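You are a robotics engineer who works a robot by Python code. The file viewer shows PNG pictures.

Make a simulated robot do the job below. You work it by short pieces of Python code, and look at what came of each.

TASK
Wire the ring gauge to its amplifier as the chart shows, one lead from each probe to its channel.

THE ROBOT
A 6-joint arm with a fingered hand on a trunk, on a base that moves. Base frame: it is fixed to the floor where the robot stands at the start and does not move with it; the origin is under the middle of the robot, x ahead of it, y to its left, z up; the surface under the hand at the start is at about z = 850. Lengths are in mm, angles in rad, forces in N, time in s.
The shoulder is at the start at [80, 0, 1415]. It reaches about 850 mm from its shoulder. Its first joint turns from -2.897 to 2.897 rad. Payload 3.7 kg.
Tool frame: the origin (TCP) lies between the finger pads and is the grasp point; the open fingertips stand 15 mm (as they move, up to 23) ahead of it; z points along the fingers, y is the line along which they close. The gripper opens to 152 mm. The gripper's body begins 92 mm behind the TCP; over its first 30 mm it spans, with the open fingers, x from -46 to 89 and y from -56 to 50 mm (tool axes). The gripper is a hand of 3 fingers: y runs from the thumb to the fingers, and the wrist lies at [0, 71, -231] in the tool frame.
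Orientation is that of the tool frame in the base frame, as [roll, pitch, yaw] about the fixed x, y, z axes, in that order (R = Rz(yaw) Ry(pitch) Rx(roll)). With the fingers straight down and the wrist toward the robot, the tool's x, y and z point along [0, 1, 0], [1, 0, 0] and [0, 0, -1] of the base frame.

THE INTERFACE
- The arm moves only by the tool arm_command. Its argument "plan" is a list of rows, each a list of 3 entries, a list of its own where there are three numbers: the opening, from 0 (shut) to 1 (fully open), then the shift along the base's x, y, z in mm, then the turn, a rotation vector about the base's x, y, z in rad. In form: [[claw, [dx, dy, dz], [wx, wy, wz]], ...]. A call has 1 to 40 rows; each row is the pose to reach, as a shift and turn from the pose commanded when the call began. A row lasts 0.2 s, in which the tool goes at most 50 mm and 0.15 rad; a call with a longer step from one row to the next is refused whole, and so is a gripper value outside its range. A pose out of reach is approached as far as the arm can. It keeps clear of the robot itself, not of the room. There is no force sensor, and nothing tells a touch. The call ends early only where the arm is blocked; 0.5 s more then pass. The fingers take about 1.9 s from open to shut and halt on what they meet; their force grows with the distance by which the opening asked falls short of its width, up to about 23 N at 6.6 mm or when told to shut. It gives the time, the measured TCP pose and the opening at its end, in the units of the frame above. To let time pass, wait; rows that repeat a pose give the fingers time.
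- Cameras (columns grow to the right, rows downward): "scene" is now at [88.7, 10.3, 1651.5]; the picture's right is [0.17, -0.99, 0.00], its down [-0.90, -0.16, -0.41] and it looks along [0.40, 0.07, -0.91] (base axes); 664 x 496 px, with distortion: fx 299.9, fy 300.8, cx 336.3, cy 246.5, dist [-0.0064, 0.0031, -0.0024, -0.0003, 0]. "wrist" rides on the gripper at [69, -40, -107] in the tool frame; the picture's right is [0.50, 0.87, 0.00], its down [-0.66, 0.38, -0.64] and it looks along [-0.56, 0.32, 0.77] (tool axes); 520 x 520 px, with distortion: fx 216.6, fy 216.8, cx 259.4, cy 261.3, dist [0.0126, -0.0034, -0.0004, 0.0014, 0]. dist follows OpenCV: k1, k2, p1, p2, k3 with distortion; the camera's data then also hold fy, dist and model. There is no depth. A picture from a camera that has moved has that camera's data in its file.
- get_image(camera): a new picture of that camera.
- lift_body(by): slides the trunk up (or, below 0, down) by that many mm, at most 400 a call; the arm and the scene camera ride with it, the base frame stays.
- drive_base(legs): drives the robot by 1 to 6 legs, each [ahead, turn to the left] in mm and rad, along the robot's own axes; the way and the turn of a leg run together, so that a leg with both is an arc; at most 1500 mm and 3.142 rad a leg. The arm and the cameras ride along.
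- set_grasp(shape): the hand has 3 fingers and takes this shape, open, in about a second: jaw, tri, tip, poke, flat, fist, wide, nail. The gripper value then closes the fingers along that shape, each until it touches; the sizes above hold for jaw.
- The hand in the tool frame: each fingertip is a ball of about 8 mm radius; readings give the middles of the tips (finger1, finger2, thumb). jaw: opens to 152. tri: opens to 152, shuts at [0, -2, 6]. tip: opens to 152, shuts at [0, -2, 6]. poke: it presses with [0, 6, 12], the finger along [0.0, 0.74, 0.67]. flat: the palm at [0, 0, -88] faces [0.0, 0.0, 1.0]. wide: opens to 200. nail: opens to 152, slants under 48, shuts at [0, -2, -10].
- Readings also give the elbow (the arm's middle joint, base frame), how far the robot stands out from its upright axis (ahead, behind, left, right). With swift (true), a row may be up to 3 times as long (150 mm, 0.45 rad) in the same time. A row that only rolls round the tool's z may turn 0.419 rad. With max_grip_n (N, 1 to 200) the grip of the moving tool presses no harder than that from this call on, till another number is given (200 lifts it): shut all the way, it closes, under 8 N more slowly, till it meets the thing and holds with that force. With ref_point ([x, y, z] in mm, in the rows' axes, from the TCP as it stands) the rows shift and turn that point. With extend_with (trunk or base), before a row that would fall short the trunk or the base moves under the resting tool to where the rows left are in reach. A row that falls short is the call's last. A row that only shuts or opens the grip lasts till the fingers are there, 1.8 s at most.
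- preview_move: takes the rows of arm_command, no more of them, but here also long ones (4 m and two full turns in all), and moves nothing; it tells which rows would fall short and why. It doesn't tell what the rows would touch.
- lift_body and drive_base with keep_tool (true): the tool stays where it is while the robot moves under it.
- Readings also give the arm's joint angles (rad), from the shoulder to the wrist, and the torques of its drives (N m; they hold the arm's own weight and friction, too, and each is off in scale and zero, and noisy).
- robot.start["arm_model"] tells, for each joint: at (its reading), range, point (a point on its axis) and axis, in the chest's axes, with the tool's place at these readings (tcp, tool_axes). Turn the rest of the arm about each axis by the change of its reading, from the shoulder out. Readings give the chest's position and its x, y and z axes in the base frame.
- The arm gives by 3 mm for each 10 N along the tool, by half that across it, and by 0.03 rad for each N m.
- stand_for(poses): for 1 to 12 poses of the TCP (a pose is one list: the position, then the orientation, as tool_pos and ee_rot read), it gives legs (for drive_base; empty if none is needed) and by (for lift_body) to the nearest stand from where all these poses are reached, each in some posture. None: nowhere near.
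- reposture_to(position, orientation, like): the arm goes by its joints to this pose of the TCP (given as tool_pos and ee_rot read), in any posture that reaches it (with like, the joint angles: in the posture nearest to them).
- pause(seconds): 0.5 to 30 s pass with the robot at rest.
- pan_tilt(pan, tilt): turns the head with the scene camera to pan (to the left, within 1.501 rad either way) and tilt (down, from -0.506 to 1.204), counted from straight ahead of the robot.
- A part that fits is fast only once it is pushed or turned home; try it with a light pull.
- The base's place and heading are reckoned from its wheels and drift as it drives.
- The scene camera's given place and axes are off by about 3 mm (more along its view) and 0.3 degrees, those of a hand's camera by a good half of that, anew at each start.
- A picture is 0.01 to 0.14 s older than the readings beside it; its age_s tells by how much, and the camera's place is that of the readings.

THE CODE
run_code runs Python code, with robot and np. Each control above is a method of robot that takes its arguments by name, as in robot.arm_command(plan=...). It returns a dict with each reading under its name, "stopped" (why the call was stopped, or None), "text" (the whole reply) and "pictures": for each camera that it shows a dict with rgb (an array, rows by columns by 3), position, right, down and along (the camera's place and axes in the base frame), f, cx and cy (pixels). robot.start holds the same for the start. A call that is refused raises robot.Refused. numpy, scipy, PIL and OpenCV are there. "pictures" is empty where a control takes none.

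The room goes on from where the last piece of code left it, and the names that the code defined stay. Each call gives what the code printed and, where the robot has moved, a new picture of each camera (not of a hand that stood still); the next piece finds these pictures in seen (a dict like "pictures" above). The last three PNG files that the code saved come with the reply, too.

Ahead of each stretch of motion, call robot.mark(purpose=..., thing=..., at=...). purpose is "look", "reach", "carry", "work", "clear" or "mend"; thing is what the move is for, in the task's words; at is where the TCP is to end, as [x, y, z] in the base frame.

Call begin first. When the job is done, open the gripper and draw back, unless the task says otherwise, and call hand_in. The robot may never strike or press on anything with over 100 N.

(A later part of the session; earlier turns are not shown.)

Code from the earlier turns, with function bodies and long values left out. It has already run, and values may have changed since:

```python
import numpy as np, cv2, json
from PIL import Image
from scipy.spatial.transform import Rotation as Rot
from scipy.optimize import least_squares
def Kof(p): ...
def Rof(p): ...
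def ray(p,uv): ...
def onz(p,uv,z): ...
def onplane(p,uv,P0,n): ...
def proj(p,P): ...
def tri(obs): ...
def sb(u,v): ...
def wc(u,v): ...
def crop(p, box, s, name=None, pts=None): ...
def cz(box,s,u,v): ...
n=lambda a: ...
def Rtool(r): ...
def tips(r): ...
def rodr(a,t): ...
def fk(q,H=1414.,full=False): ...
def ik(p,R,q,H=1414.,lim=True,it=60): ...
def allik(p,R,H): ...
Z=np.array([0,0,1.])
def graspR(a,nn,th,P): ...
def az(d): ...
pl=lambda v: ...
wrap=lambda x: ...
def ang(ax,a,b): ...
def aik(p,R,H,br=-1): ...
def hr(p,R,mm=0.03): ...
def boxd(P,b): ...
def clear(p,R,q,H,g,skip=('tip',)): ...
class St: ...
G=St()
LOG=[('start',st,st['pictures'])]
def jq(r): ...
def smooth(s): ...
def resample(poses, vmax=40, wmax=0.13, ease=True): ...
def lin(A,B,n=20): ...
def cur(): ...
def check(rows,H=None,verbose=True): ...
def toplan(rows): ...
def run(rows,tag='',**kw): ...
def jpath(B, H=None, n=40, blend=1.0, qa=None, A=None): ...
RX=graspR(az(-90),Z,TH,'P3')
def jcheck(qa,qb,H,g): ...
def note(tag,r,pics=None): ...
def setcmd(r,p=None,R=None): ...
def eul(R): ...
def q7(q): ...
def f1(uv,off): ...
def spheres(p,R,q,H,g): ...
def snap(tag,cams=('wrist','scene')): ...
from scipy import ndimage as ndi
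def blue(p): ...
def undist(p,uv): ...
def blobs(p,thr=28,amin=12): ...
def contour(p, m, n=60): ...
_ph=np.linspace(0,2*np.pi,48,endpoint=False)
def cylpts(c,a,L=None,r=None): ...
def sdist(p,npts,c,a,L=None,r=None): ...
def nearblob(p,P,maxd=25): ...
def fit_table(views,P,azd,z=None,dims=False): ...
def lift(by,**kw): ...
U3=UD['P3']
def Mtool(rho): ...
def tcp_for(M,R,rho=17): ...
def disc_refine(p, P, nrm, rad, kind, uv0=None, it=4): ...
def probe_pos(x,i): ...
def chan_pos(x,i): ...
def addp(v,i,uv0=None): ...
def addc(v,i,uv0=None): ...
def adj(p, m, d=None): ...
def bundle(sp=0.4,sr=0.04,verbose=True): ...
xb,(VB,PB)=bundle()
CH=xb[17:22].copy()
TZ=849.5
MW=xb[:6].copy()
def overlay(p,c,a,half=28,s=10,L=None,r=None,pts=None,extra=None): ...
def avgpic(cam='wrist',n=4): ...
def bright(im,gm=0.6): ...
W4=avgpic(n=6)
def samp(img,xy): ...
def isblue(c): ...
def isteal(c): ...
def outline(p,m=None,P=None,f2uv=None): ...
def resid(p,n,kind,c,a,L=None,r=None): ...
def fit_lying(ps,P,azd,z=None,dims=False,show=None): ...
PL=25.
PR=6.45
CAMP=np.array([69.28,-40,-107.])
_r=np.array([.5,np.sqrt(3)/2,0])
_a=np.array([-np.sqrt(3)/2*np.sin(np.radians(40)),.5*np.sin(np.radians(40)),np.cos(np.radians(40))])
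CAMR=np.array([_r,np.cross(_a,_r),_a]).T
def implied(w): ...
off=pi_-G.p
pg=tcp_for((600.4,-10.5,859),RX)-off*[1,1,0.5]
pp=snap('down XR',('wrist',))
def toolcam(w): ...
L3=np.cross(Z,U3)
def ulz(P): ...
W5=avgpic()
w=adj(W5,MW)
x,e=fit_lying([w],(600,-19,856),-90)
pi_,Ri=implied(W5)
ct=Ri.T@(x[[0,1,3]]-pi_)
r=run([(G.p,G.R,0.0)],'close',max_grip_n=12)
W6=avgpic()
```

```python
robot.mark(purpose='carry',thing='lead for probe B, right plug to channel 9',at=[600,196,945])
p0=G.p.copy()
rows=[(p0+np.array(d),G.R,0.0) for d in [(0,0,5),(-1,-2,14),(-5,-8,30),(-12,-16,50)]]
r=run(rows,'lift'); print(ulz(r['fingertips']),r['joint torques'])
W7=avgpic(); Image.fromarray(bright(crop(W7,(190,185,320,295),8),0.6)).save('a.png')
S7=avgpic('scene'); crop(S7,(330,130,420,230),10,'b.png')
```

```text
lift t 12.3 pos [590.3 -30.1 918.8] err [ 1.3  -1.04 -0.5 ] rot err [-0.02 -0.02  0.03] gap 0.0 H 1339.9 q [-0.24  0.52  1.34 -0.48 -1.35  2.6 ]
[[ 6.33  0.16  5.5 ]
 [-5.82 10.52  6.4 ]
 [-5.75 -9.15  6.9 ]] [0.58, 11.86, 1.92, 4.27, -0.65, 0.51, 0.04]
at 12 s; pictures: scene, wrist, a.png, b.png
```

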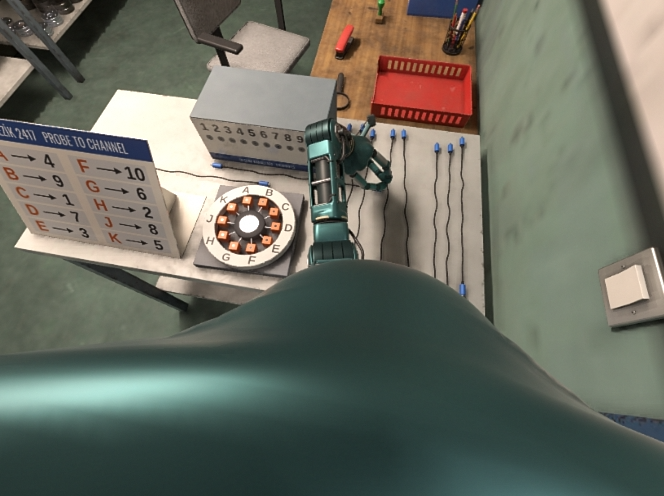

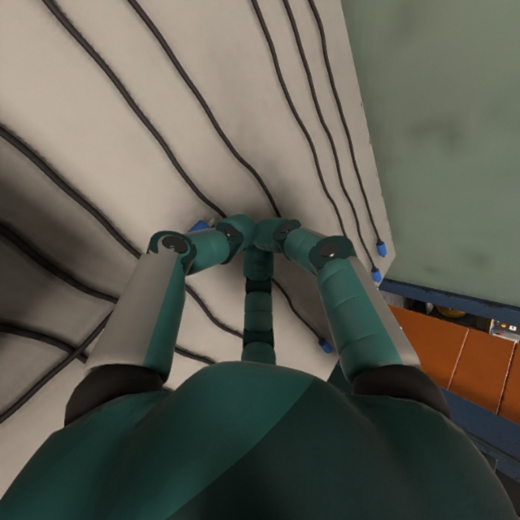

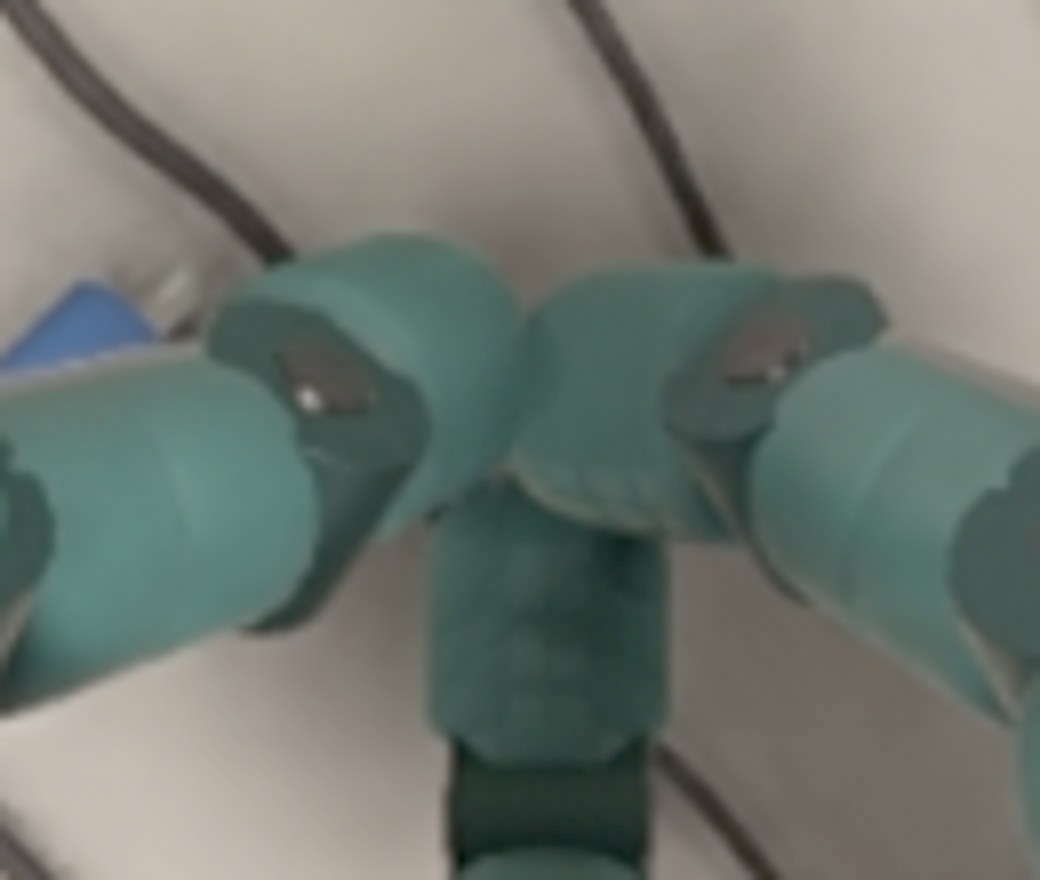

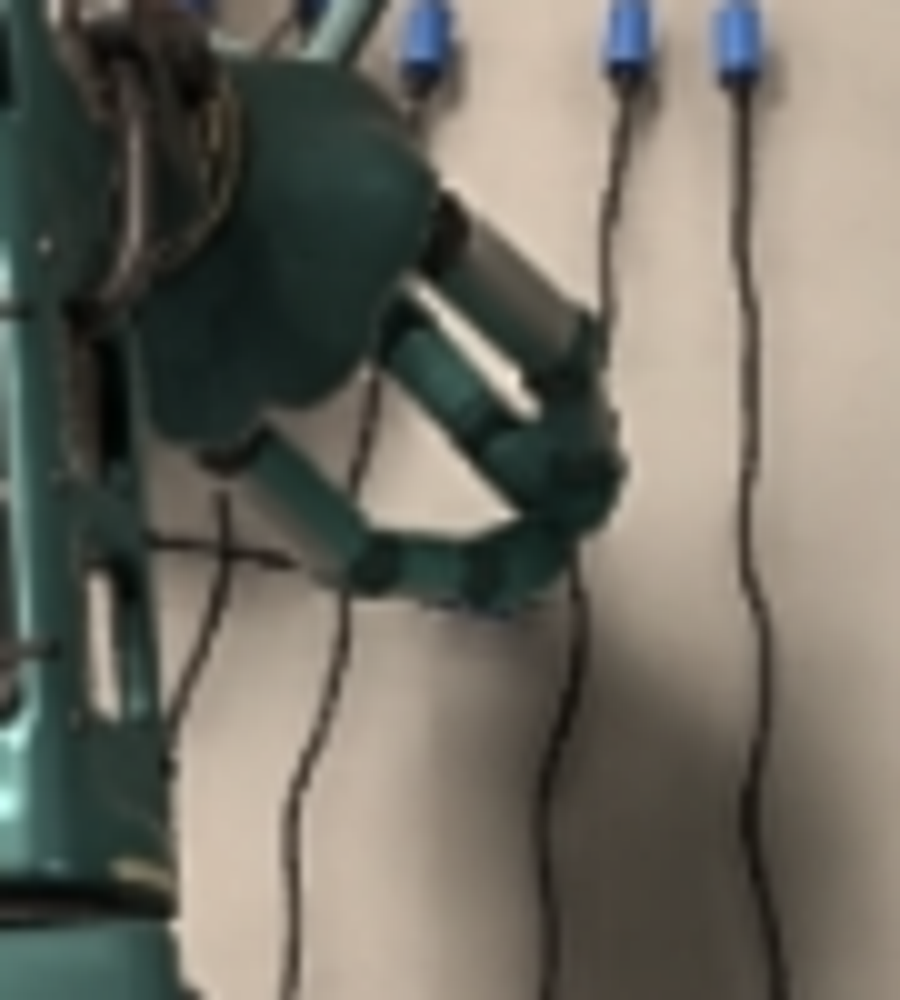

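```python
def edgefit(p,c,a,free,prior=None,rng=2.5,iters=3,f2uv=None,L=None,r=None):
    # model-guided outline fit; free(x)->(c,a)
    img=p['rgb'].astype(float); x=np.array(free[1],float); fn=free[0]
    for it in range(iters):
        c,a=fn(x); q=proj(p,cylpts(c,a,L,r)); h=q[cv2.convexHull(q.astype(np.float32),returnPoints=False)[:,0]]
        h=np.vstack([h,h[:1]]); s=np.r_[0,np.cumsum(np.linalg.norm(np.diff(h,axis=0),axis=1))]; t=np.arange(0,s[-1],0.75)
        P=np.c_[np.interp(t,s,h[:,0]),np.interp(t,s,h[:,1])]; T=np.roll(P,-1,0)-np.roll(P,1,0); T/=np.linalg.norm(T,axis=1)[:,None]; N=np.c_[T[:,1],-T[:,0]]
        if ((P-P.mean(0))*N).sum()<0: N=-N
        R_=rng if it==0 else 1.5; ss=np.arange(-R_-2.5,R_+2.51,0.25); cols=samp(img,P[:,None,:]+ss[None,:,None]*N[:,None,:])
        pts=[];kind=[]
        for P0,N0,col in zip(P,N,cols):
            b=isblue(col); ok=(b>0.22)&(col[:,0]>0.33*col[:,1])
            k=[j for j in range(8,len(ss)-9) if ok[j] and not ok[j+1]]
            if not k: continue
            j=min(k,key=lambda j:abs(ss[j])); ci=col[j-8:j-5].mean(0); co=col[j+7:j+10].mean(0)
            if isblue(ci)<0.25 or isblue(co)>0.2: continue
            w=ci-co*(ci@co)/(co@co+1e-6); al=(col-co)@w/((ci-co)@w)
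            k=[i for i in range(j-7,j+8) if al[i]>=.5>al[i+1]]
            if not k: continue
            i=k[-1]; pts.append(P0+N0*(ss[i]+(al[i]-.5)/(al[i]-al[i+1])*.25))
            kind.append(1 if isteal(co)>0.14 else (2 if co.mean()<0.33*ci.mean() else 0))
        pts=np.array(pts);kind=np.array(kind)
        if len(pts)<8: return x,9,pts,kind
        n=undist(p,pts)
        def f(x):
            e=resid(p,n,kind,*fn(x),L,r)/0.2*np.sqrt(0.3)
            return e if prior is None else np.r_[e,prior(x)]
        s_=least_squares(f,x,loss='soft_l1',f_scale=0.8); x=s_.x
    e=resid(p,n,kind,*fn(x),L,r); G.cov=np.linalg.pinv(s_.jac.T@s_.jac)
    return x,np.sqrt(np.mean(e[kind==0]**2)) if (kind==0).any() else 9,pts,kind
def lying(p,x0,rng=3,show=None,iters=3):
    x,e,pts,kind=edgefit(p,None,None,(lambda x:(np.array([x[0],x[1],TZ+6.5]),az(x[2])),x0),prior=lambda x:(x-np.array(x0))/[10,10,15],rng=rng,iters=iters)
    im=bright(overlay(p,np.array([x[0],x[1],TZ+6.5]),az(x[2]),half=36,s=7,pts=pts[kind==0] if len(pts) else None))
    if show: Image.fromarray(im).save(show)
    return x,e,im
ims=[]
for W in (W4,W5,W6,W7):
    x,e,im=lying(adj(W,MW),[600.4,-19,-90],rng=5); ims.append(im); pi_,Ri=implied(W); print(x,e,'M',pi_+Ri@Mtool(16.8))
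Image.fromarray(np.vstack([np.hstack(ims[:2]),np.hstack(ims[2:])])).save('a.png')
```

```text
[600.33 -18.52 -88.8 ] 0.3474183256304083 M [599.5  -11.59 872.46]
[601.62 -20.18 -90.89] 0.6030451357812071 M [601.95 -12.05 861.09]
[599.81 -19.23 -82.2 ] 0.8661313271239981 M [600.36  -9.99 858.8 ]
[600.42 -20.31 -92.48] 0.15177613005075188 M [587.98 -28.35 909.09]
at 12 s; pictures: a.png
```

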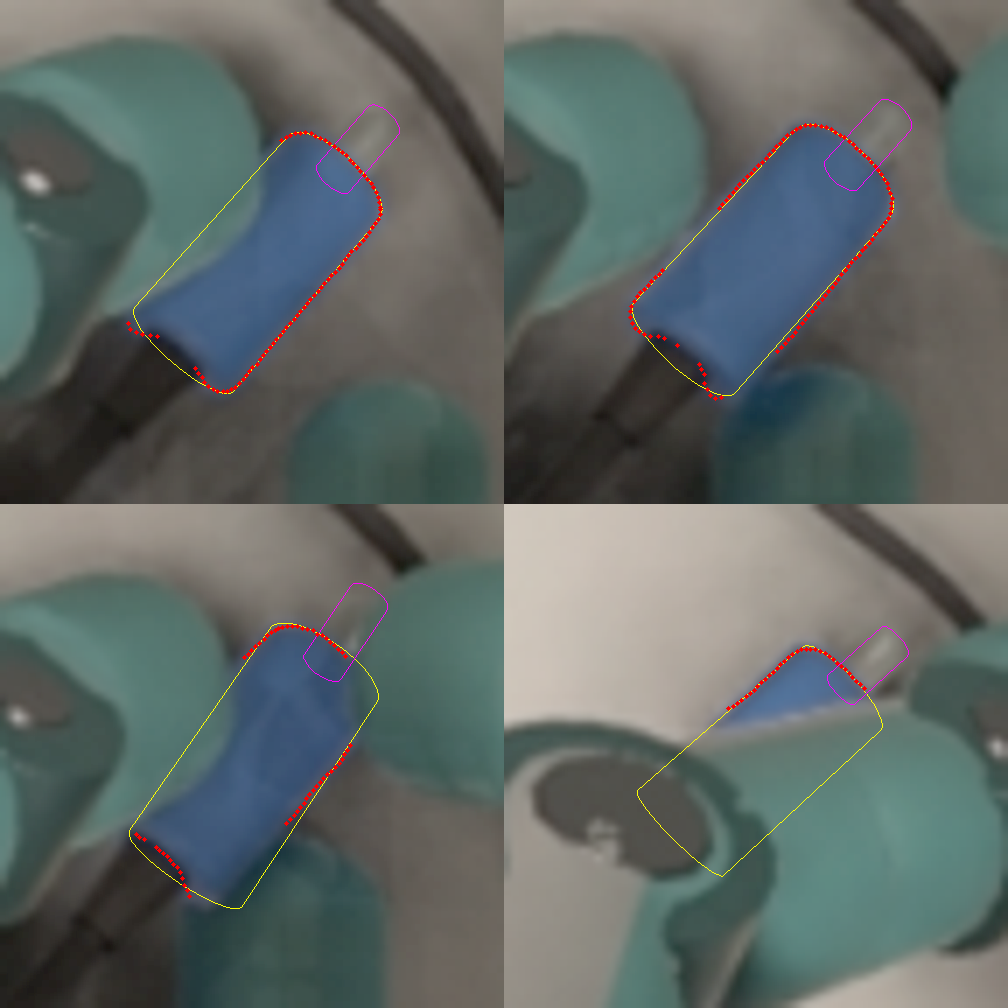

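```python
robot.mark(purpose='mend',thing='right plug of the lead lying across the others',at=[600,-15,868])
r=robot.set_grasp(shape='nail'); print(r['text']); G.g=1.0; G.r=r
r=run([(G.p,G.R,0.2)],'nail 0.2'); print(ulz(r['fingertips']))
W8=avgpic(); crop(W8,(60,170,460,400),3.5,'a.png')
print(robot.preview_move(plan=[[0.2,[0,0,0],[0,0,0]]])['text'])
S8=avgpic('scene'); crop(S8,(330,130,420,230),10,'b.png')
```

```text
clock: 13.2
tool_pos: [590.5, -28.4, 920.3]
ee_rot: [2.663, -0.674, -0.875]
finger_gap: 142.3
shape: nail
fingertips: [[68.6, 40.3, 7.9], [-68.6, 39.1, 7.6], [0.4, -80.4, 7.7]]
joint angles: [-0.246, 0.525, 0.0, 1.344, -0.483, -1.353, 2.595]
joint torques: [0.73, 11.58, 1.67, 3.83, -0.6, 0.71, 0.13]
elbow: [277.1, 50.6, 1061.1]
trunk travel left (down, up): [-700.0, 140.0]
robot x, y, heading: [0.0, 0.1, -0.003]
stands out: [687.0, 268.0, 304.0, 304.0]
chest position: [0.2, -0.3, 1339.9]
chest axes: [[1.0, 0.0, 0.0], [0.0, 1.0, 0.0], [0.0, 0.0, 1.0]]
head pan, tilt: [0.171, 1.15]
nail 0.2 t 16.0 pos [590.5 -28.5 920.2] err [1.5  0.56 0.9 ] rot err [-0.09 -0.03  0.11] gap 30.9 H 1339.9 q [-0.25  0.53  1.34 -0.48 -1.35  2.6 ]
[[ 22.99   0.82  -9.9 ]
 [-11.7   19.34 -10.1 ]
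 [-12.07 -20.51  -9.1 ]]
every row is in reach
fingertips at the last pose, as now bent (base frame): [[589.0, -38.0, 943.0], [569.0, -14.0, 918.0], [610.0, -14.0, 917.0]]
at 16 s; pictures: scene, wrist, a.png, b.png
```

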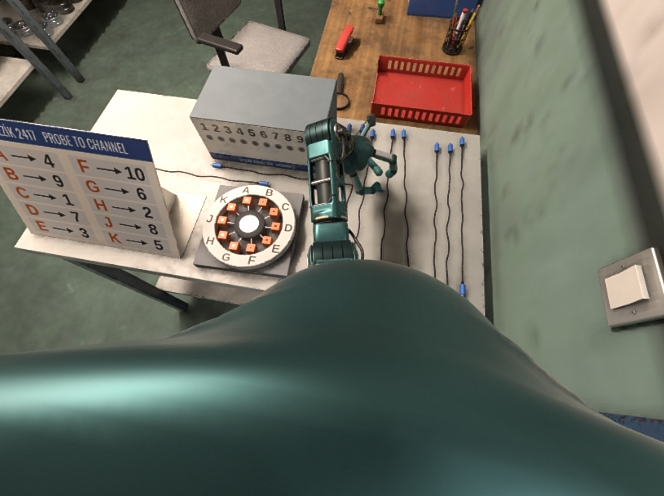

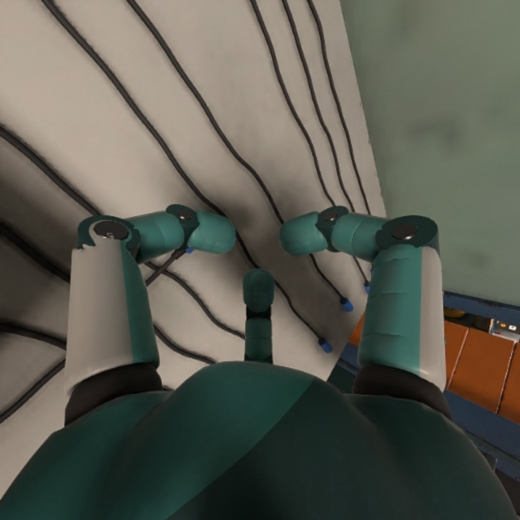

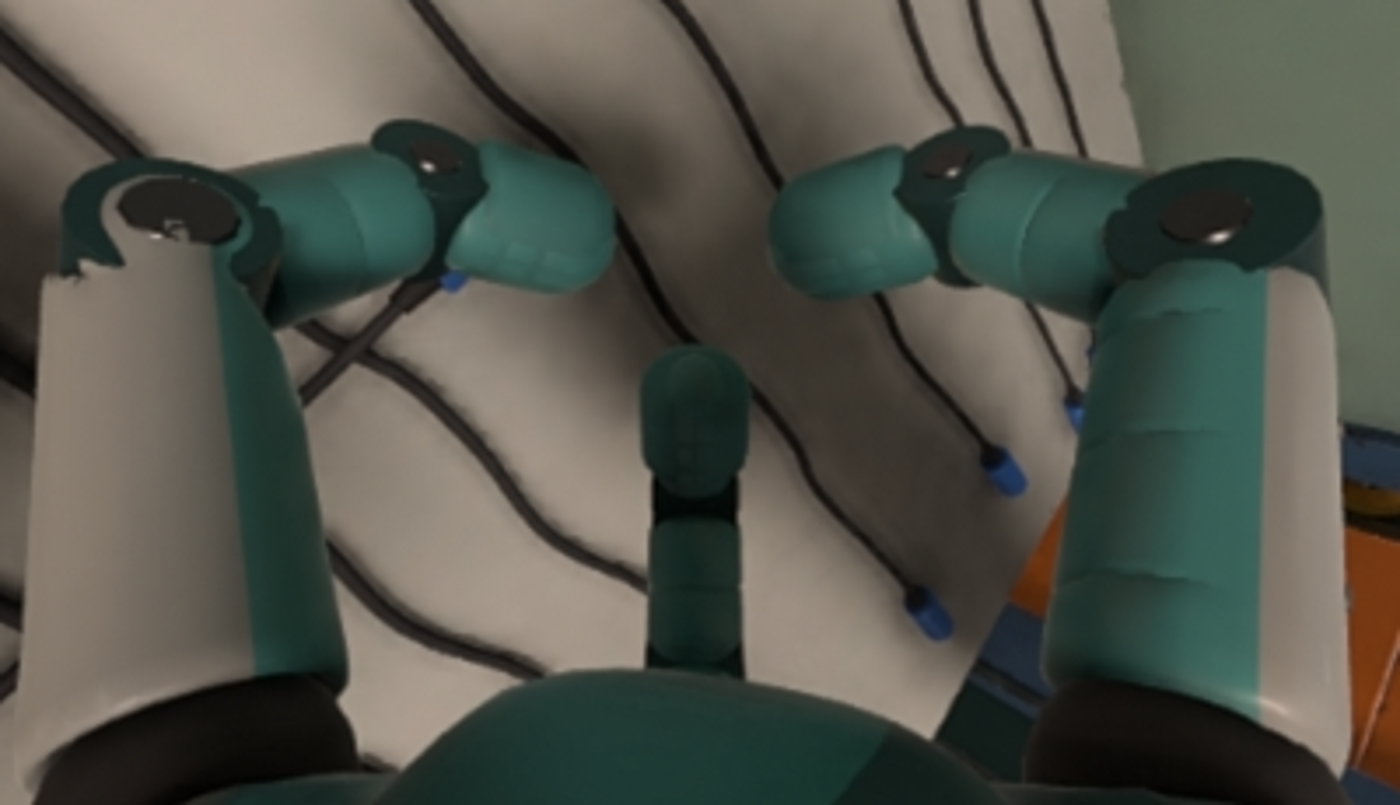

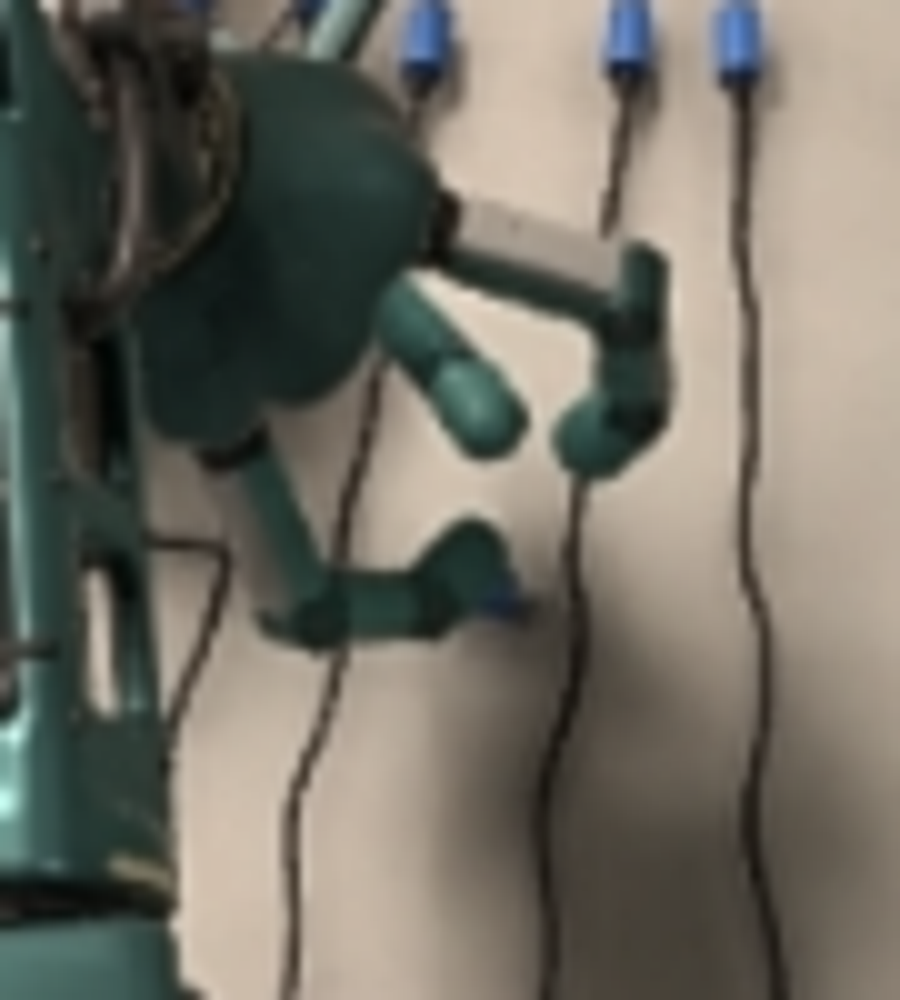

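```python
bx=(60,170)
WT_=toolcam(W8)
for off in (9,10,11):
    print(off,'nail: mid',f1(cz(bx,3.5,1206,218),off),'distal',f1(cz(bx,3.5,947,158),off))
tp=np.array(G.r['fingertips'])
def ball(p,C,r=8):
    d=C-p['position']; d/=np.linalg.norm(d); e1=np.cross(d,[1,0.2,0.1]);e1/=np.linalg.norm(e1);e2=np.cross(d,e1)
    return proj(p,C+r*(np.outer(np.cos(_ph),e1)+np.outer(np.sin(_ph),e2)))
a=crop(W8,(170,190,350,320),7,pts=np.vstack([ball(WT_,C) for C in tp])); Image.fromarray(bright(a)).save('a.png')
tp5=np.array([[18.6, 11.0, 6.1], [-19.2, 10.5, 5.8], [0.1, -22.2, 6.0]])
a=crop(W4,(170,190,350,320),7,pts=np.vstack([ball(WT_,C) for C in tp5])); Image.fromarray(bright(a)).save('b.png')
```

```text
9 nail: mid [ 64.23 -42.96] distal [ 45.41 -12.74]
10 nail: mid [ 63.85 -44.02] distal [ 45.33 -14.29]
11 nail: mid [ 63.47 -45.09] distal [ 45.26 -15.85]
at 16 s; pictures: a.png, b.png
```

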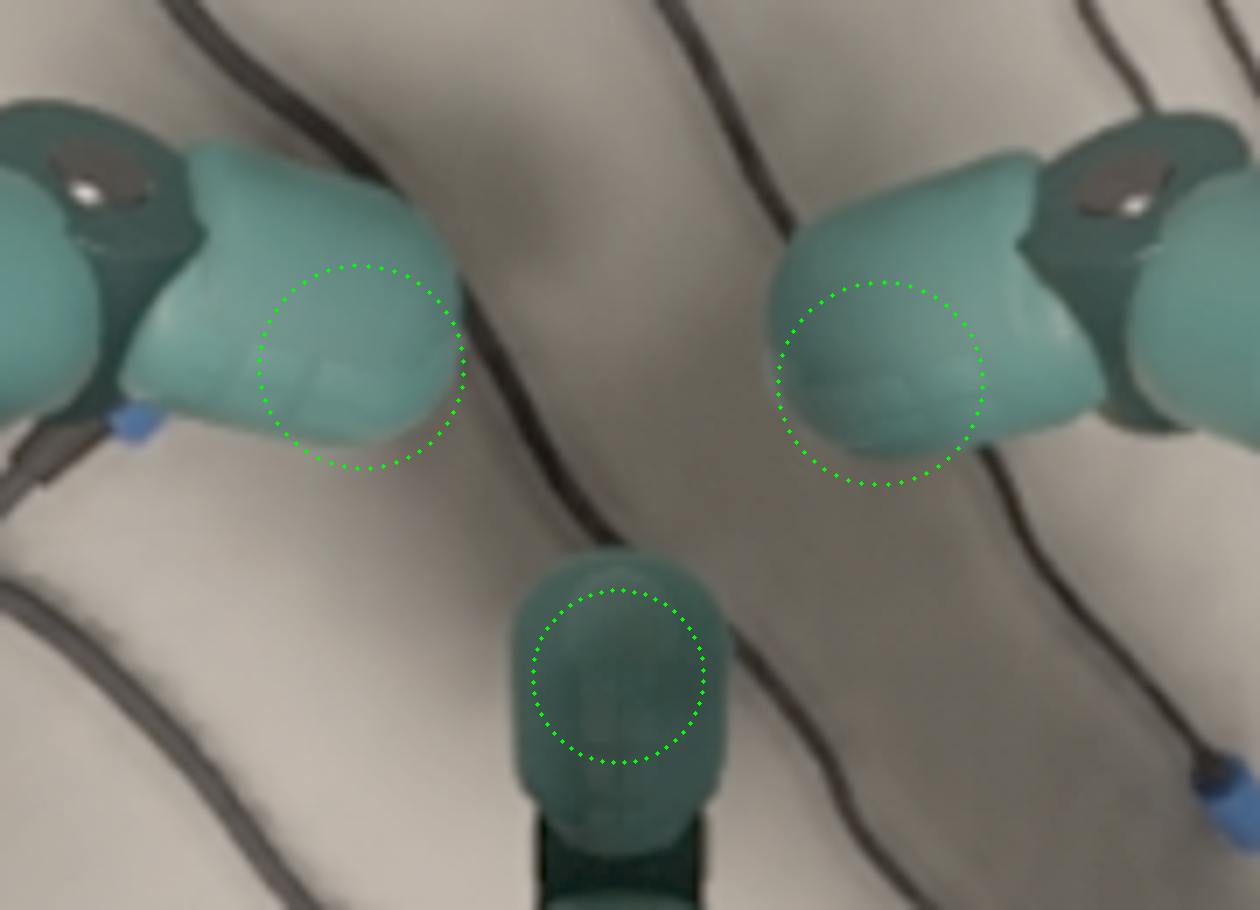

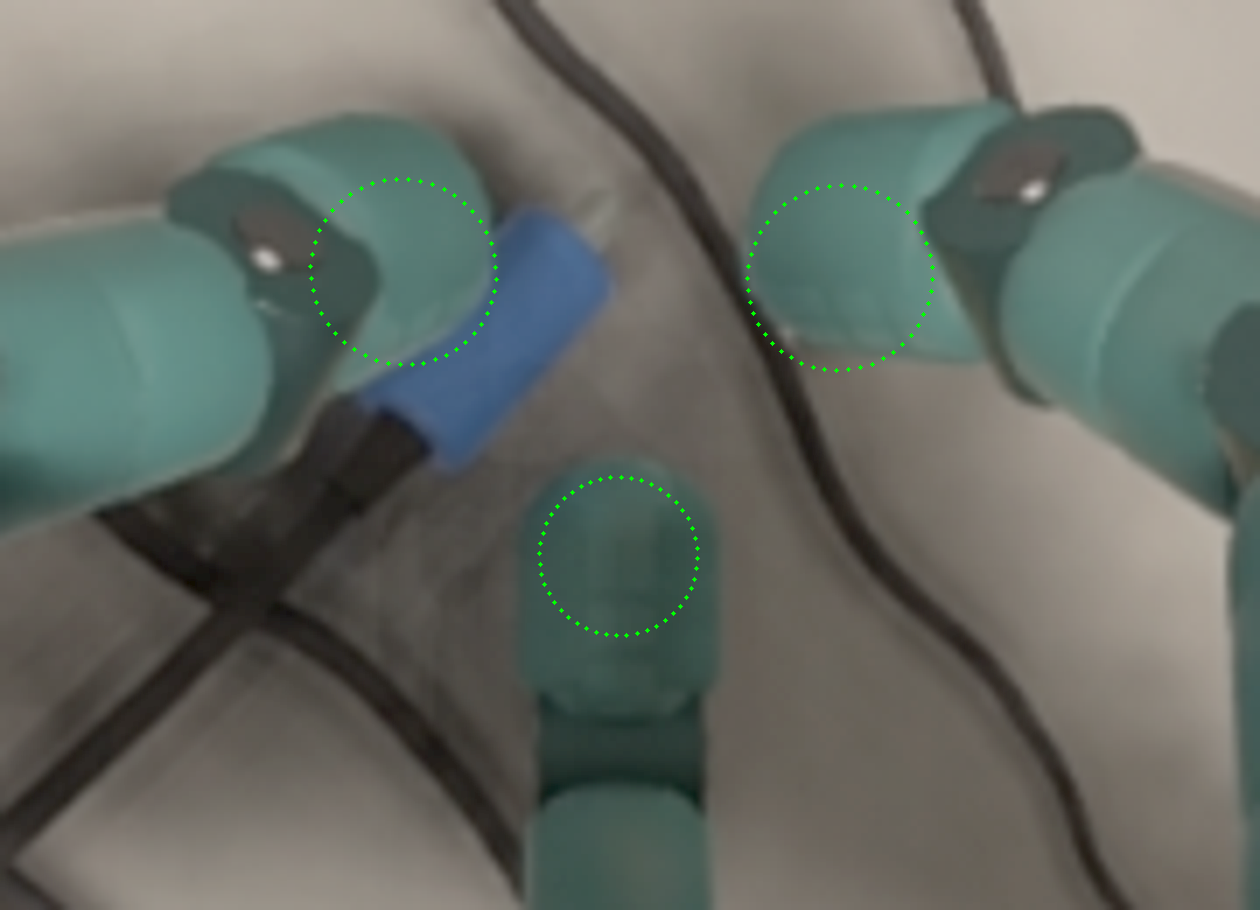

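```python
r=robot.set_grasp(shape='tip'); G.g=1.0; G.r=r
r=run([(G.p,G.R,0.18)],'tip 0.18'); print(ulz(r['fingertips']))
pg=tcp_for((600.6,-13.3,859),RX)
rows=resample(lin(cur(),(pg+[0,0,8],RX,0.18)),vmax=25)+[(pg,RX,0.18)]
r=run(rows,'down'); print(ulz(r['fingertips']),r['joint torques'])
W9=avgpic(); x,e,im=lying(adj(W9,MW),[600.4,-20,-90],rng=4,show='a.png'); pi_,Ri=implied(W9); print(x,e,'M',pi_+Ri@Mtool(16.8))
```

```text
tip 0.18 t 20.1 pos [590.5 -28.5 920.2] err [1.5  0.56 0.9 ] rot err [-0.09 -0.03  0.11] gap 28.3 H 1339.9 q [-0.25  0.53  1.34 -0.48 -1.35  2.6 ]
[[ 17.32  -1.     4.8 ]
 [ -8.74  15.67   5.  ]
 [-11.35 -18.85   5.3 ]]
down t 21.2 pos [602.3 -15.3 871.5] err [ 1.7  -0.63  2.01] rot err [-0.3  -0.31  0.01] gap 28.2 H 1340.1 q [-0.27  0.57  1.08 -0.53 -1.17  2.73]
[[ 21.61   0.23   5.9 ]
 [-11.16  19.26   5.3 ]
 [-11.37 -18.49   6.  ]] [0.93, 9.73, 1.48, 3.49, 0.23, 0.25, 0.23]
[600.82 -20.32 -90.81] 0.7259350729370907 M [600.41 -13.89 861.52]
at 21 s; pictures: scene, wrist, a.png
```

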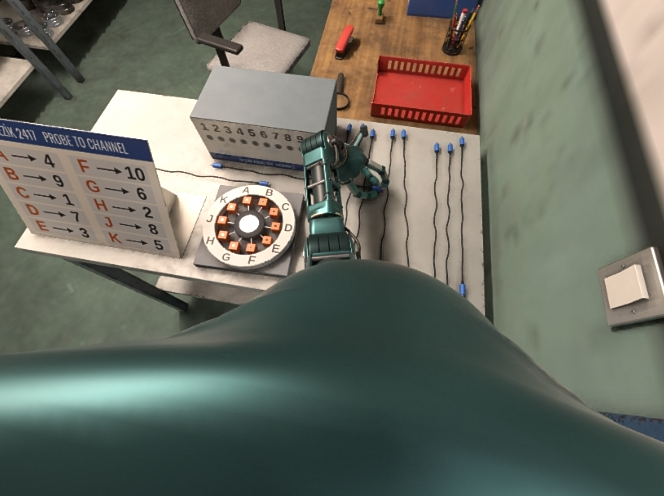

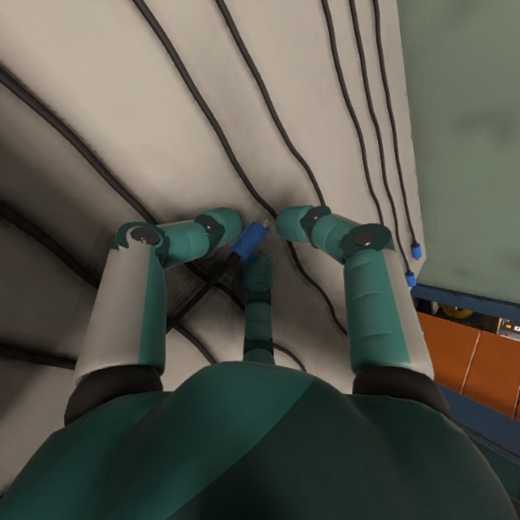

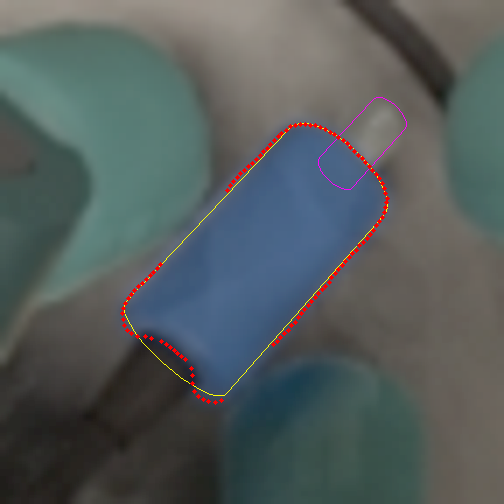

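```python
def rd(r): 
    t=ulz(r['fingertips']); print('   tips',t.round(1).tolist(),'pinch %.1f'%np.linalg.norm(t[1]-t[2]),'gap',r['finger_gap'],'tq',r['joint torques'])
p0=G.p.copy()
r=run([(p0-[0,0,1.5],RX,0.07)]*4,'close',max_grip_n=5); rd(r); Wa=avgpic()
r=run([(p0+[0,0,3],RX,0.07),(p0+[0,0,8],RX,0.07)],'up'); rd(r); Wb=avgpic()
Image.fromarray(bright(np.hstack([crop(w,(205,195,305,295),7) for w in (Wa,Wb)]),0.5)).save('a.png')
```

```text
close t 22.5 pos [601.8 -14.9 867.9] err [ 1.2  -0.23 -0.09] rot err [-0.09 -0.03  0.05] gap 14.3 H 1340.1 q [-0.27  0.57  1.07 -0.53 -1.16  2.73]
   tips [[9.3, 1.0, 4.9], [-8.4, 14.1, 5.9], [-6.7, -11.8, 6.1]] pinch 26.0 gap 14.3 tq [1.26, 11.23, 1.6, 3.78, -0.15, 0.19, 0.08]
up t 23.3 pos [601.  -13.4 875.4] err [ 0.4   1.27 -2.09] rot err [-0.    0.05  0.11] gap 13.5 H 1339.6 q [-0.27  0.56  1.11 -0.52 -1.19  2.71]
   tips [[9.3, 1.0, 4.9], [-8.4, 14.1, 5.9], [-6.7, -11.8, 6.1]] pinch 26.0 gap 13.5 tq [0.47, 11.55, 2.32, 3.68, -0.63, 0.63, 0.03]
at 23 s; pictures: scene, wrist, a.png
```

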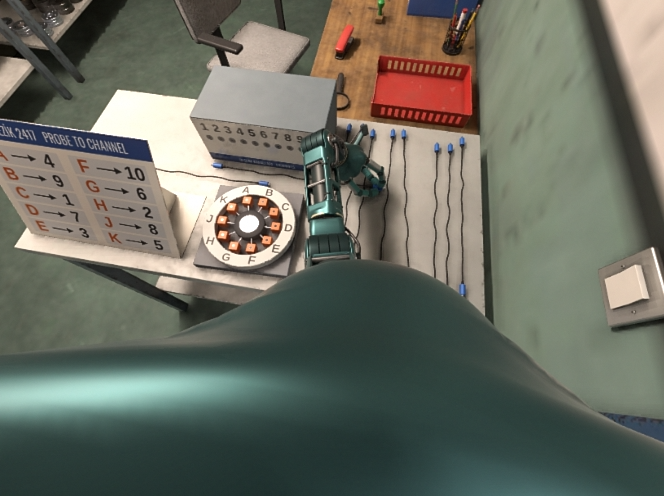

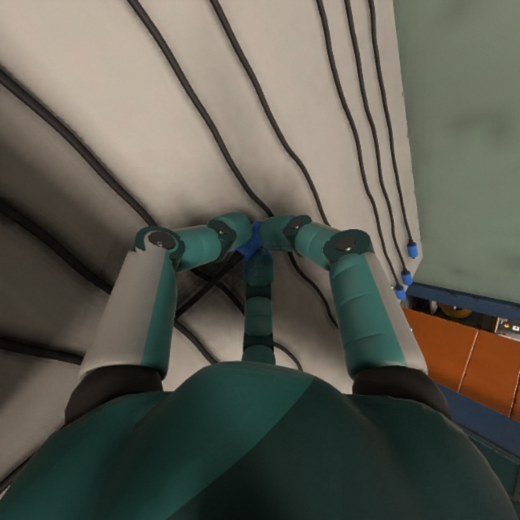

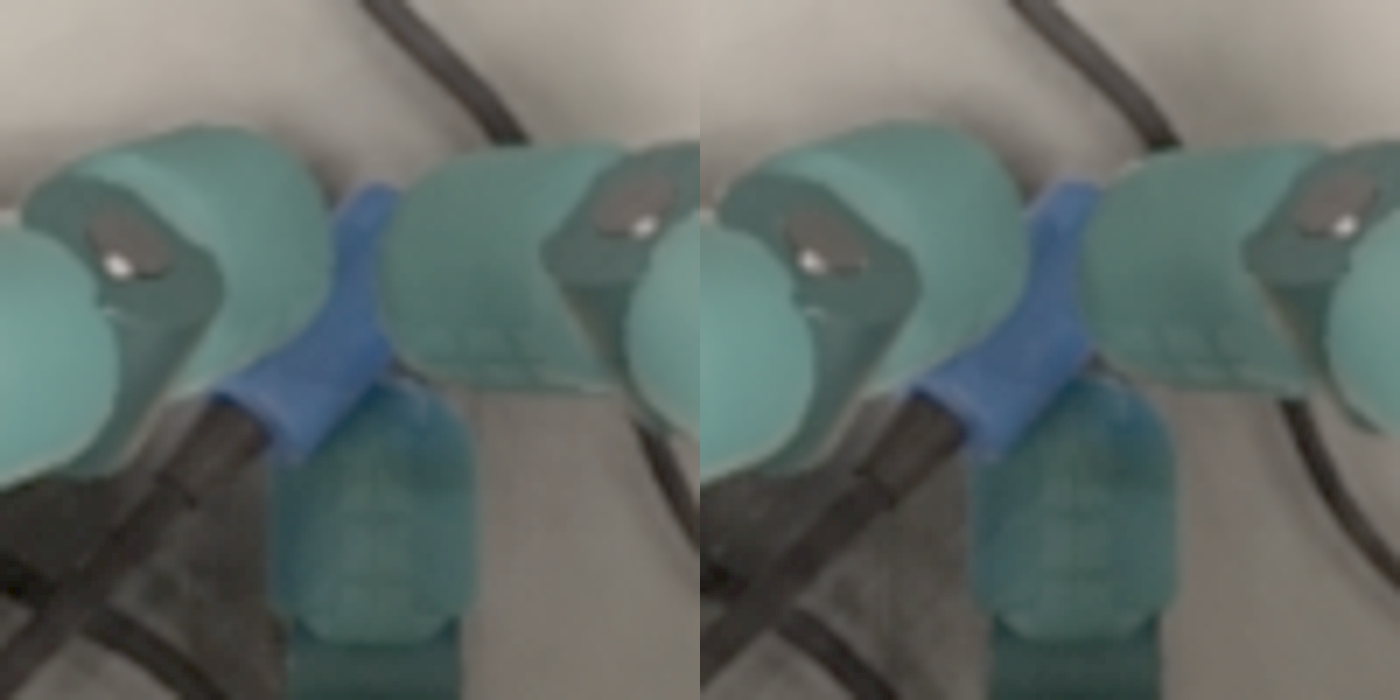

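```python
robot.mark(purpose='carry',thing='lead for probe B, first plug to channel 9',at=[600,196,950])
p0=G.p.copy()
rows=[(p0+np.array(d),G.R,0.07) for d in [(0,0,8),(-1,-2,18),(-4,-6,32),(-9,-12,48),(-15,-18,62)]]
r=run(rows,'lift'); rd(r); Wc=avgpic(); Sc=avgpic('scene')
Image.fromarray(bright(np.hstack([crop(w,(205,195,305,295),7) for w in (Wb,Wc)]),0.5)).save('a.png')
crop(Sc,(330,130,420,230),10,'b.png')
```

```text
lift t 24.7 pos [584.8 -33.4 940.4] err [-0.8  -0.73  0.91] rot err [ 0.04 -0.09 -0.02] gap 14.1 H 1339.6 q [-0.24  0.52  1.43 -0.47 -1.42  2.55]
   tips [[10.3, -0.3, 3.9], [-8.4, 14.1, 5.9], [-6.7, -11.8, 6.1]] pinch 26.0 gap 14.1 tq [0.93, 11.19, 1.99, 4.24, -0.66, 0.59, -0.01]
at 25 s; pictures: scene, wrist, a.png, b.png
```

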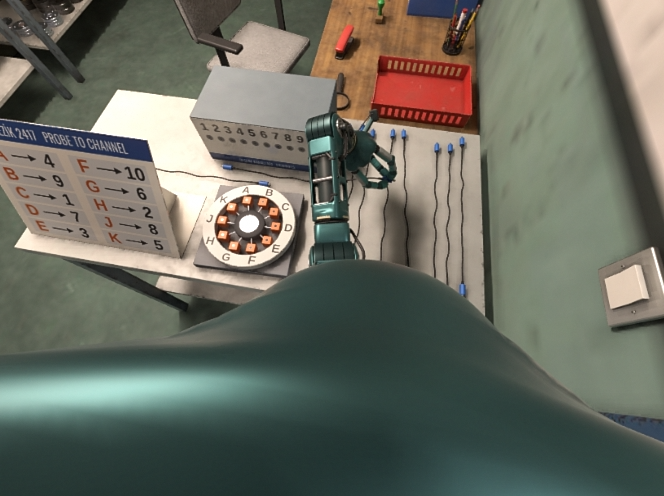

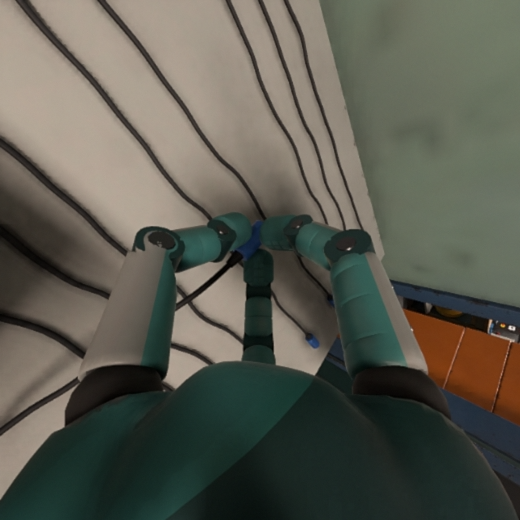

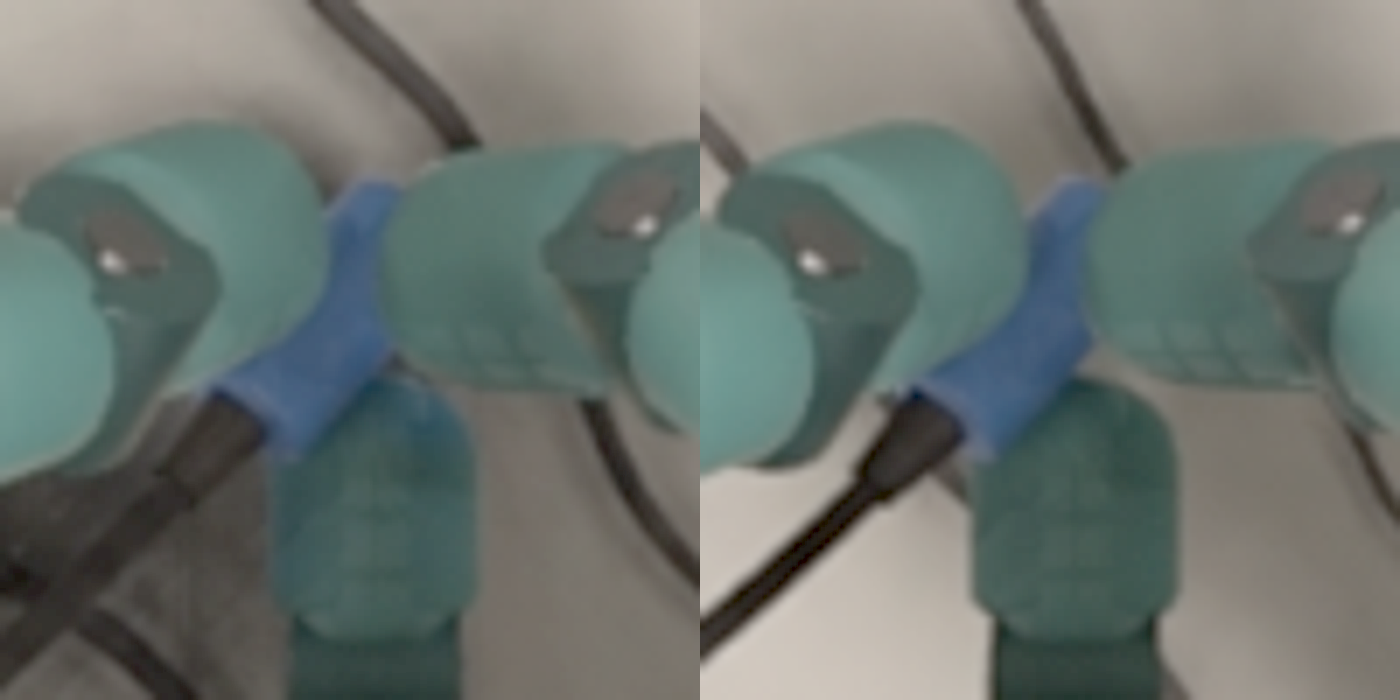

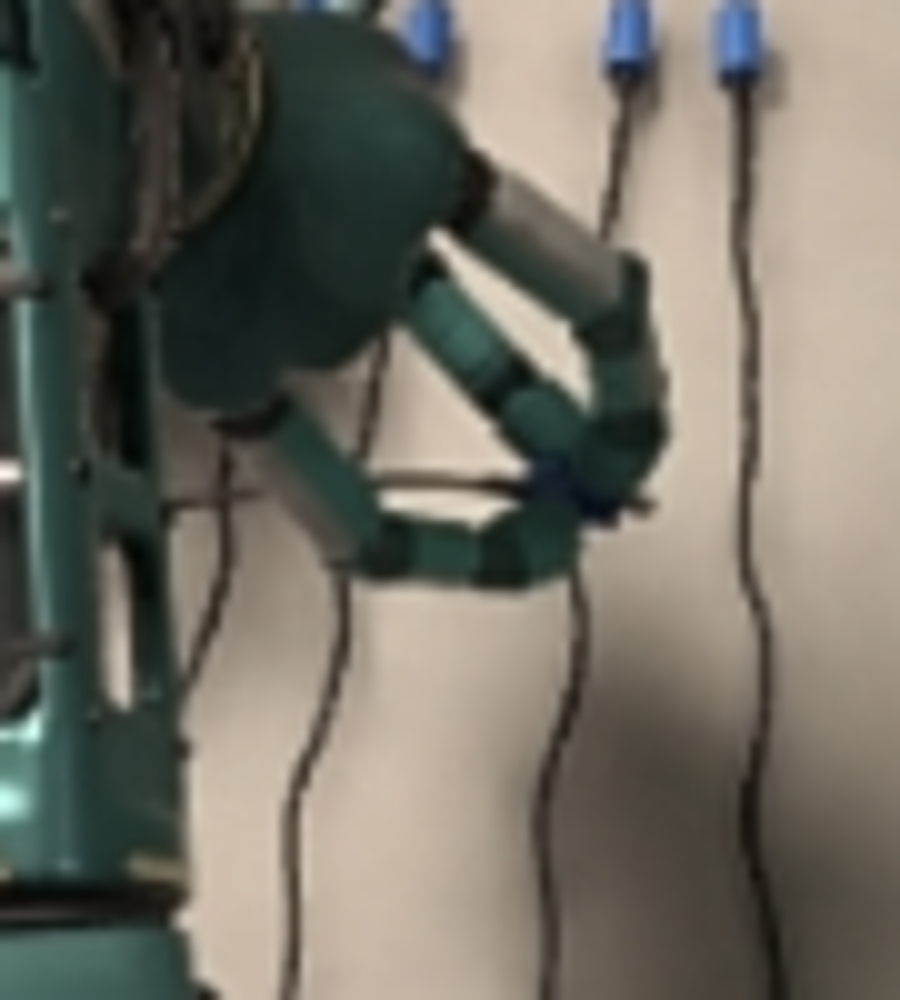

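```python
from scipy.interpolate import CubicSpline, PchipInterpolator
from scipy.spatial.transform import RotationSpline
def spline(wps,n=12):
    t=[0]
    for a,b in zip(wps[:-1],wps[1:]):
        t.append(t[-1]+max(np.linalg.norm(b[0]-a[0])/40,np.linalg.norm(Rot.from_matrix(b[1]@a[1].T).as_rotvec())/0.13,0.3))
    t=np.array(t); ts=np.linspace(0,t[-1],n*len(wps))
    P=PchipInterpolator(t,np.array([w[0] for w in wps]))(ts)
    Rs=RotationSpline(t,Rot.from_matrix([w[1] for w in wps]))(ts).as_matrix()
    g=np.interp(ts,t,[w[2] for w in wps]); return list(zip(P,Rs,g))
def RH(azd,thd=46): return graspR(az(azd),Z,np.radians(thd),'P3')
A=lambda *x: np.array(x,float)
wps=[cur(),(A(540,-140,1030),RH(-92),G.g),(A(450,-200,1130),RH(-95),G.g),(A(360,-170,1190),RH(-100),G.g)]
rows=resample(spline(wps)); check(rows)
for p,R,g in rows: print(p,*aik(p,R,G.H))
for a_ in (-130,-110,-90,-60,-30):
    print(a_,[ (t_,round(aik(A(350,-150,1190),RH(a_,t_),G.H)[1],2)) for t_ in (46,60,75,90)])
```

```text
rows 12 margin -0.57 max dq 0.15 q end [ 0.08  0.74  2.58 -0.78 -2.57  1.65] {'amp': (58, 'palm', 0)}
[582.27 -48.58 950.16] [-0.21  0.51  1.48 -0.46 -1.45  2.51] 0.4927700508034052
[573.04 -79.09 972.38] [-0.14  0.5   1.6  -0.42 -1.52  2.42] 0.4840458094316926
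[ 560.67 -107.38  995.98] [-0.08  0.49  1.71 -0.4  -1.6   2.34] 0.40472251139651916
[ 545.47 -132.6  1021.32] [-0.03  0.49  1.82 -0.37 -1.69  2.26] 0.3147873335306366
[ 527.57 -154.59 1047.9 ] [ 0.03  0.5   1.93 -0.35 -1.79  2.19] 0.21446908761495664
[ 506.59 -174.6  1073.78] [ 0.08  0.52  2.04 -0.33 -1.9   2.12] 0.10802894507296923
[ 482.59 -190.88 1099.61] [ 0.13  0.54  2.14 -0.33 -2.02  2.06] -0.008830746914928689
[ 455.17 -199.69 1125.51] [ 0.16  0.58  2.25 -0.34 -2.15  2.  ] -0.1413327671347675
[ 424.93 -197.4  1149.7 ] [ 0.17  0.62  2.36 -0.41 -2.29  1.94] -0.28593197416867255
[ 393.71 -187.65 1170.61] [ 0.14  0.67  2.47 -0.53 -2.44  1.84] -0.4293248773203242
[ 370.58 -176.29 1184.21] [ 0.11  0.72  2.54 -0.68 -2.53  1.72] -0.5274986789421243
[ 360. -170. 1190.] [ 0.08  0.74  2.58 -0.78 -2.57  1.65] -0.5671241283519826
-130 [(46, np.float64(-0.41)), (60, np.float64(-0.24)), (75, np.float64(-0.09)), (90, np.float64(0.03))]
-110 [(46, np.float64(-0.5)), (60, np.float64(-0.26)), (75, np.float64(-0.03)), (90, np.float64(0.16))]
-90 [(46, np.float64(-0.7)), (60, np.float64(-0.37)), (75, np.float64(-0.1)), (90, np.float64(0.0))]
-60 [(46, np.float64(-0.89)), (60, np.float64(-0.87)), (75, np.float64(-0.49)), (90, np.float64(-0.37))]
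-30 [(46, np.float64(-0.39)), (60, np.float64(-0.43)), (75, np.float64(-0.49)), (90, np.float64(-0.39))]
at 25 s; pictures: none, as the robot has not moved
```

```python
Hn=G.H+120
c0=(G.p+[0,0,120],G.R,G.g)
wps=[c0,(A(510,-150,1120),RH(-97,52),G.g),(A(420,-195,1165),RH(-105,60),G.g),(A(340,-160,1190),RH(-112,66),G.g)]
rows=resample(spline(wps)); check(rows,Hn)
for p,R,g in rows: print(p,*aik(p,R,Hn))
th0=np.radians(48)
for i in range(10):
    print(i+1,chan_pos(CH,i),[ (ro,round(aik(chan_pos(CH,i)+[-30,0,10],graspR(az(0),rodr(az(0),np.radians(ro))@Z,th0,'P3'),Hn)[1],2)) for ro in (-20,0,20,40)])
```

```text
rows 11 margin 0.06 max dq 0.11 q end [-0.16  0.17  2.31 -0.99 -1.95  2.15] {}
[ 579.8  -49.1 1066.2] [-0.21  0.51  1.47 -0.47 -1.44  2.52] 0.4789946343397995
[ 565.34  -80.57 1080.06] [-0.16  0.47  1.57 -0.47 -1.49  2.46] 0.5133420221382856
[ 547.1  -109.68 1094.6 ] [-0.11  0.44  1.68 -0.48 -1.55  2.4 ] 0.4608103108506363
[ 525.29 -135.75 1109.96] [-0.06  0.41  1.78 -0.49 -1.6   2.34] 0.40627505229732663
[ 500.09 -158.02 1126.11] [-0.03  0.37  1.88 -0.53 -1.66  2.29] 0.3518746282819363
[ 472.14 -177.37 1141.48] [-0.    0.34  1.98 -0.58 -1.7   2.24] 0.30301554101235384
[ 441.04 -191.56 1156.28] [ 0.01  0.3   2.07 -0.64 -1.75  2.19] 0.25550204517856945
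[ 406.73 -193.91 1169.96] [-0.    0.26  2.17 -0.73 -1.81  2.16] 0.19997405830500736
[ 373.2  -182.31 1181.07] [-0.06  0.21  2.25 -0.85 -1.87  2.15] 0.1334441857155615
[ 350.16 -167.82 1187.48] [-0.13  0.19  2.3  -0.94 -1.93  2.15] 0.08123276837118132
[ 340. -160. 1190.] [-0.16  0.17  2.31 -0.99 -1.95  2.15] 0.05660207878769885
1 [626.59 454.21 940.12] [(-20, np.float64(-0.62)), (0, np.float64(-0.24)), (20, np.float64(-0.08)), (40, np.float64(-0.17))]
2 [626.77 421.98 940.12] [(-20, np.float64(-0.41)), (0, np.float64(-0.05)), (20, np.float64(0.14)), (40, np.float64(-0.03))]
3 [626.95 389.76 940.12] [(-20, np.float64(-0.2)), (0, np.float64(0.18)), (20, np.float64(0.29)), (40, np.float64(0.15))]
4 [627.13 357.53 940.12] [(-20, np.float64(-0.01)), (0, np.float64(0.35)), (20, np.float64(0.43)), (40, np.float64(0.26))]
5 [627.31 325.3  940.12] [(-20, np.float64(0.23)), (0, np.float64(0.51)), (20, np.float64(0.56)), (40, np.float64(0.36))]
6 [627.5  293.07 940.12] [(-20, np.float64(0.4)), (0, np.float64(0.65)), (20, np.float64(0.67)), (40, np.float64(0.44))]
7 [627.68 260.85 940.12] [(-20, np.float64(0.56)), (0, np.float64(0.78)), (20, np.float64(0.76)), (40, np.float64(0.51))]
8 [627.86 228.62 940.12] [(-20, np.float64(0.71)), (0, np.float64(0.89)), (20, np.float64(0.84)), (40, np.float64(0.55))]
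9 [628.04 196.39 940.12] [(-20, np.float64(0.81)), (0, np.float64(0.91)), (20, np.float64(0.89)), (40, np.float64(0.58))]
10 [628.22 164.16 940.12] [(-20, np.float64(0.78)), (0, np.float64(0.86)), (20, np.float64(0.9)), (40, np.float64(0.59))]
at 25 s; pictures: none, as the robot has not moved
```

```python
lift(120)
wps=[cur(),(A(510,-150,1120),RH(-97,52),G.g),(A(420,-195,1165),RH(-105,60),G.g),(A(355,-170,1185),RH(-110,65),G.g)]
rows=resample(spline(wps),vmax=30); check(rows); pv=robot.preview_move(plan=toplan(rows))['text']; print(pv)
if pv.startswith('every'):
    r=run(rows,'sweep'); rd(r); Wd=avgpic(); Sd=avgpic('scene')
    Image.fromarray(bright(np.hstack([crop(w,(205,195,305,295),7) for w in (Wc,Wd)]),0.5)).save('a.png')
    crop(Sd,(190,110,490,310),4,'b.png')
```

```text
lift None [-1.4   0.37 -1.29] 1458.6 [-0.24  0.52  1.43 -0.47 -1.42  2.55]
rows 13 margin 0.10 max dq 0.09 q end [-0.12  0.18  2.29 -0.92 -1.91  2.14] {}
every row is in reach
fingertips at the last pose, as now bent (base frame): [[352.0, -179.0, 1192.0], [340.0, -168.0, 1175.0], [365.0, -178.0, 1176.0]]
sweep t 29.9 pos [ 353.2 -171.5 1185.3] err [-1.8 -1.5  0.3] rot err [-0.08  0.17 -0.07] gap 13.2 H 1458.6 q [-0.11  0.18  2.29 -0.92 -1.91  2.14]
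   tips [[10.3, -0.3, 3.9], [-8.4, 14.1, 5.9], [-6.7, -11.8, 6.1]] pinch 26.0 gap 13.2 tq [0.26, 7.37, 1.98, 2.62, -0.53, 0.85, 0.09]
at 30 s; pictures: scene, wrist, a.png, b.png
```

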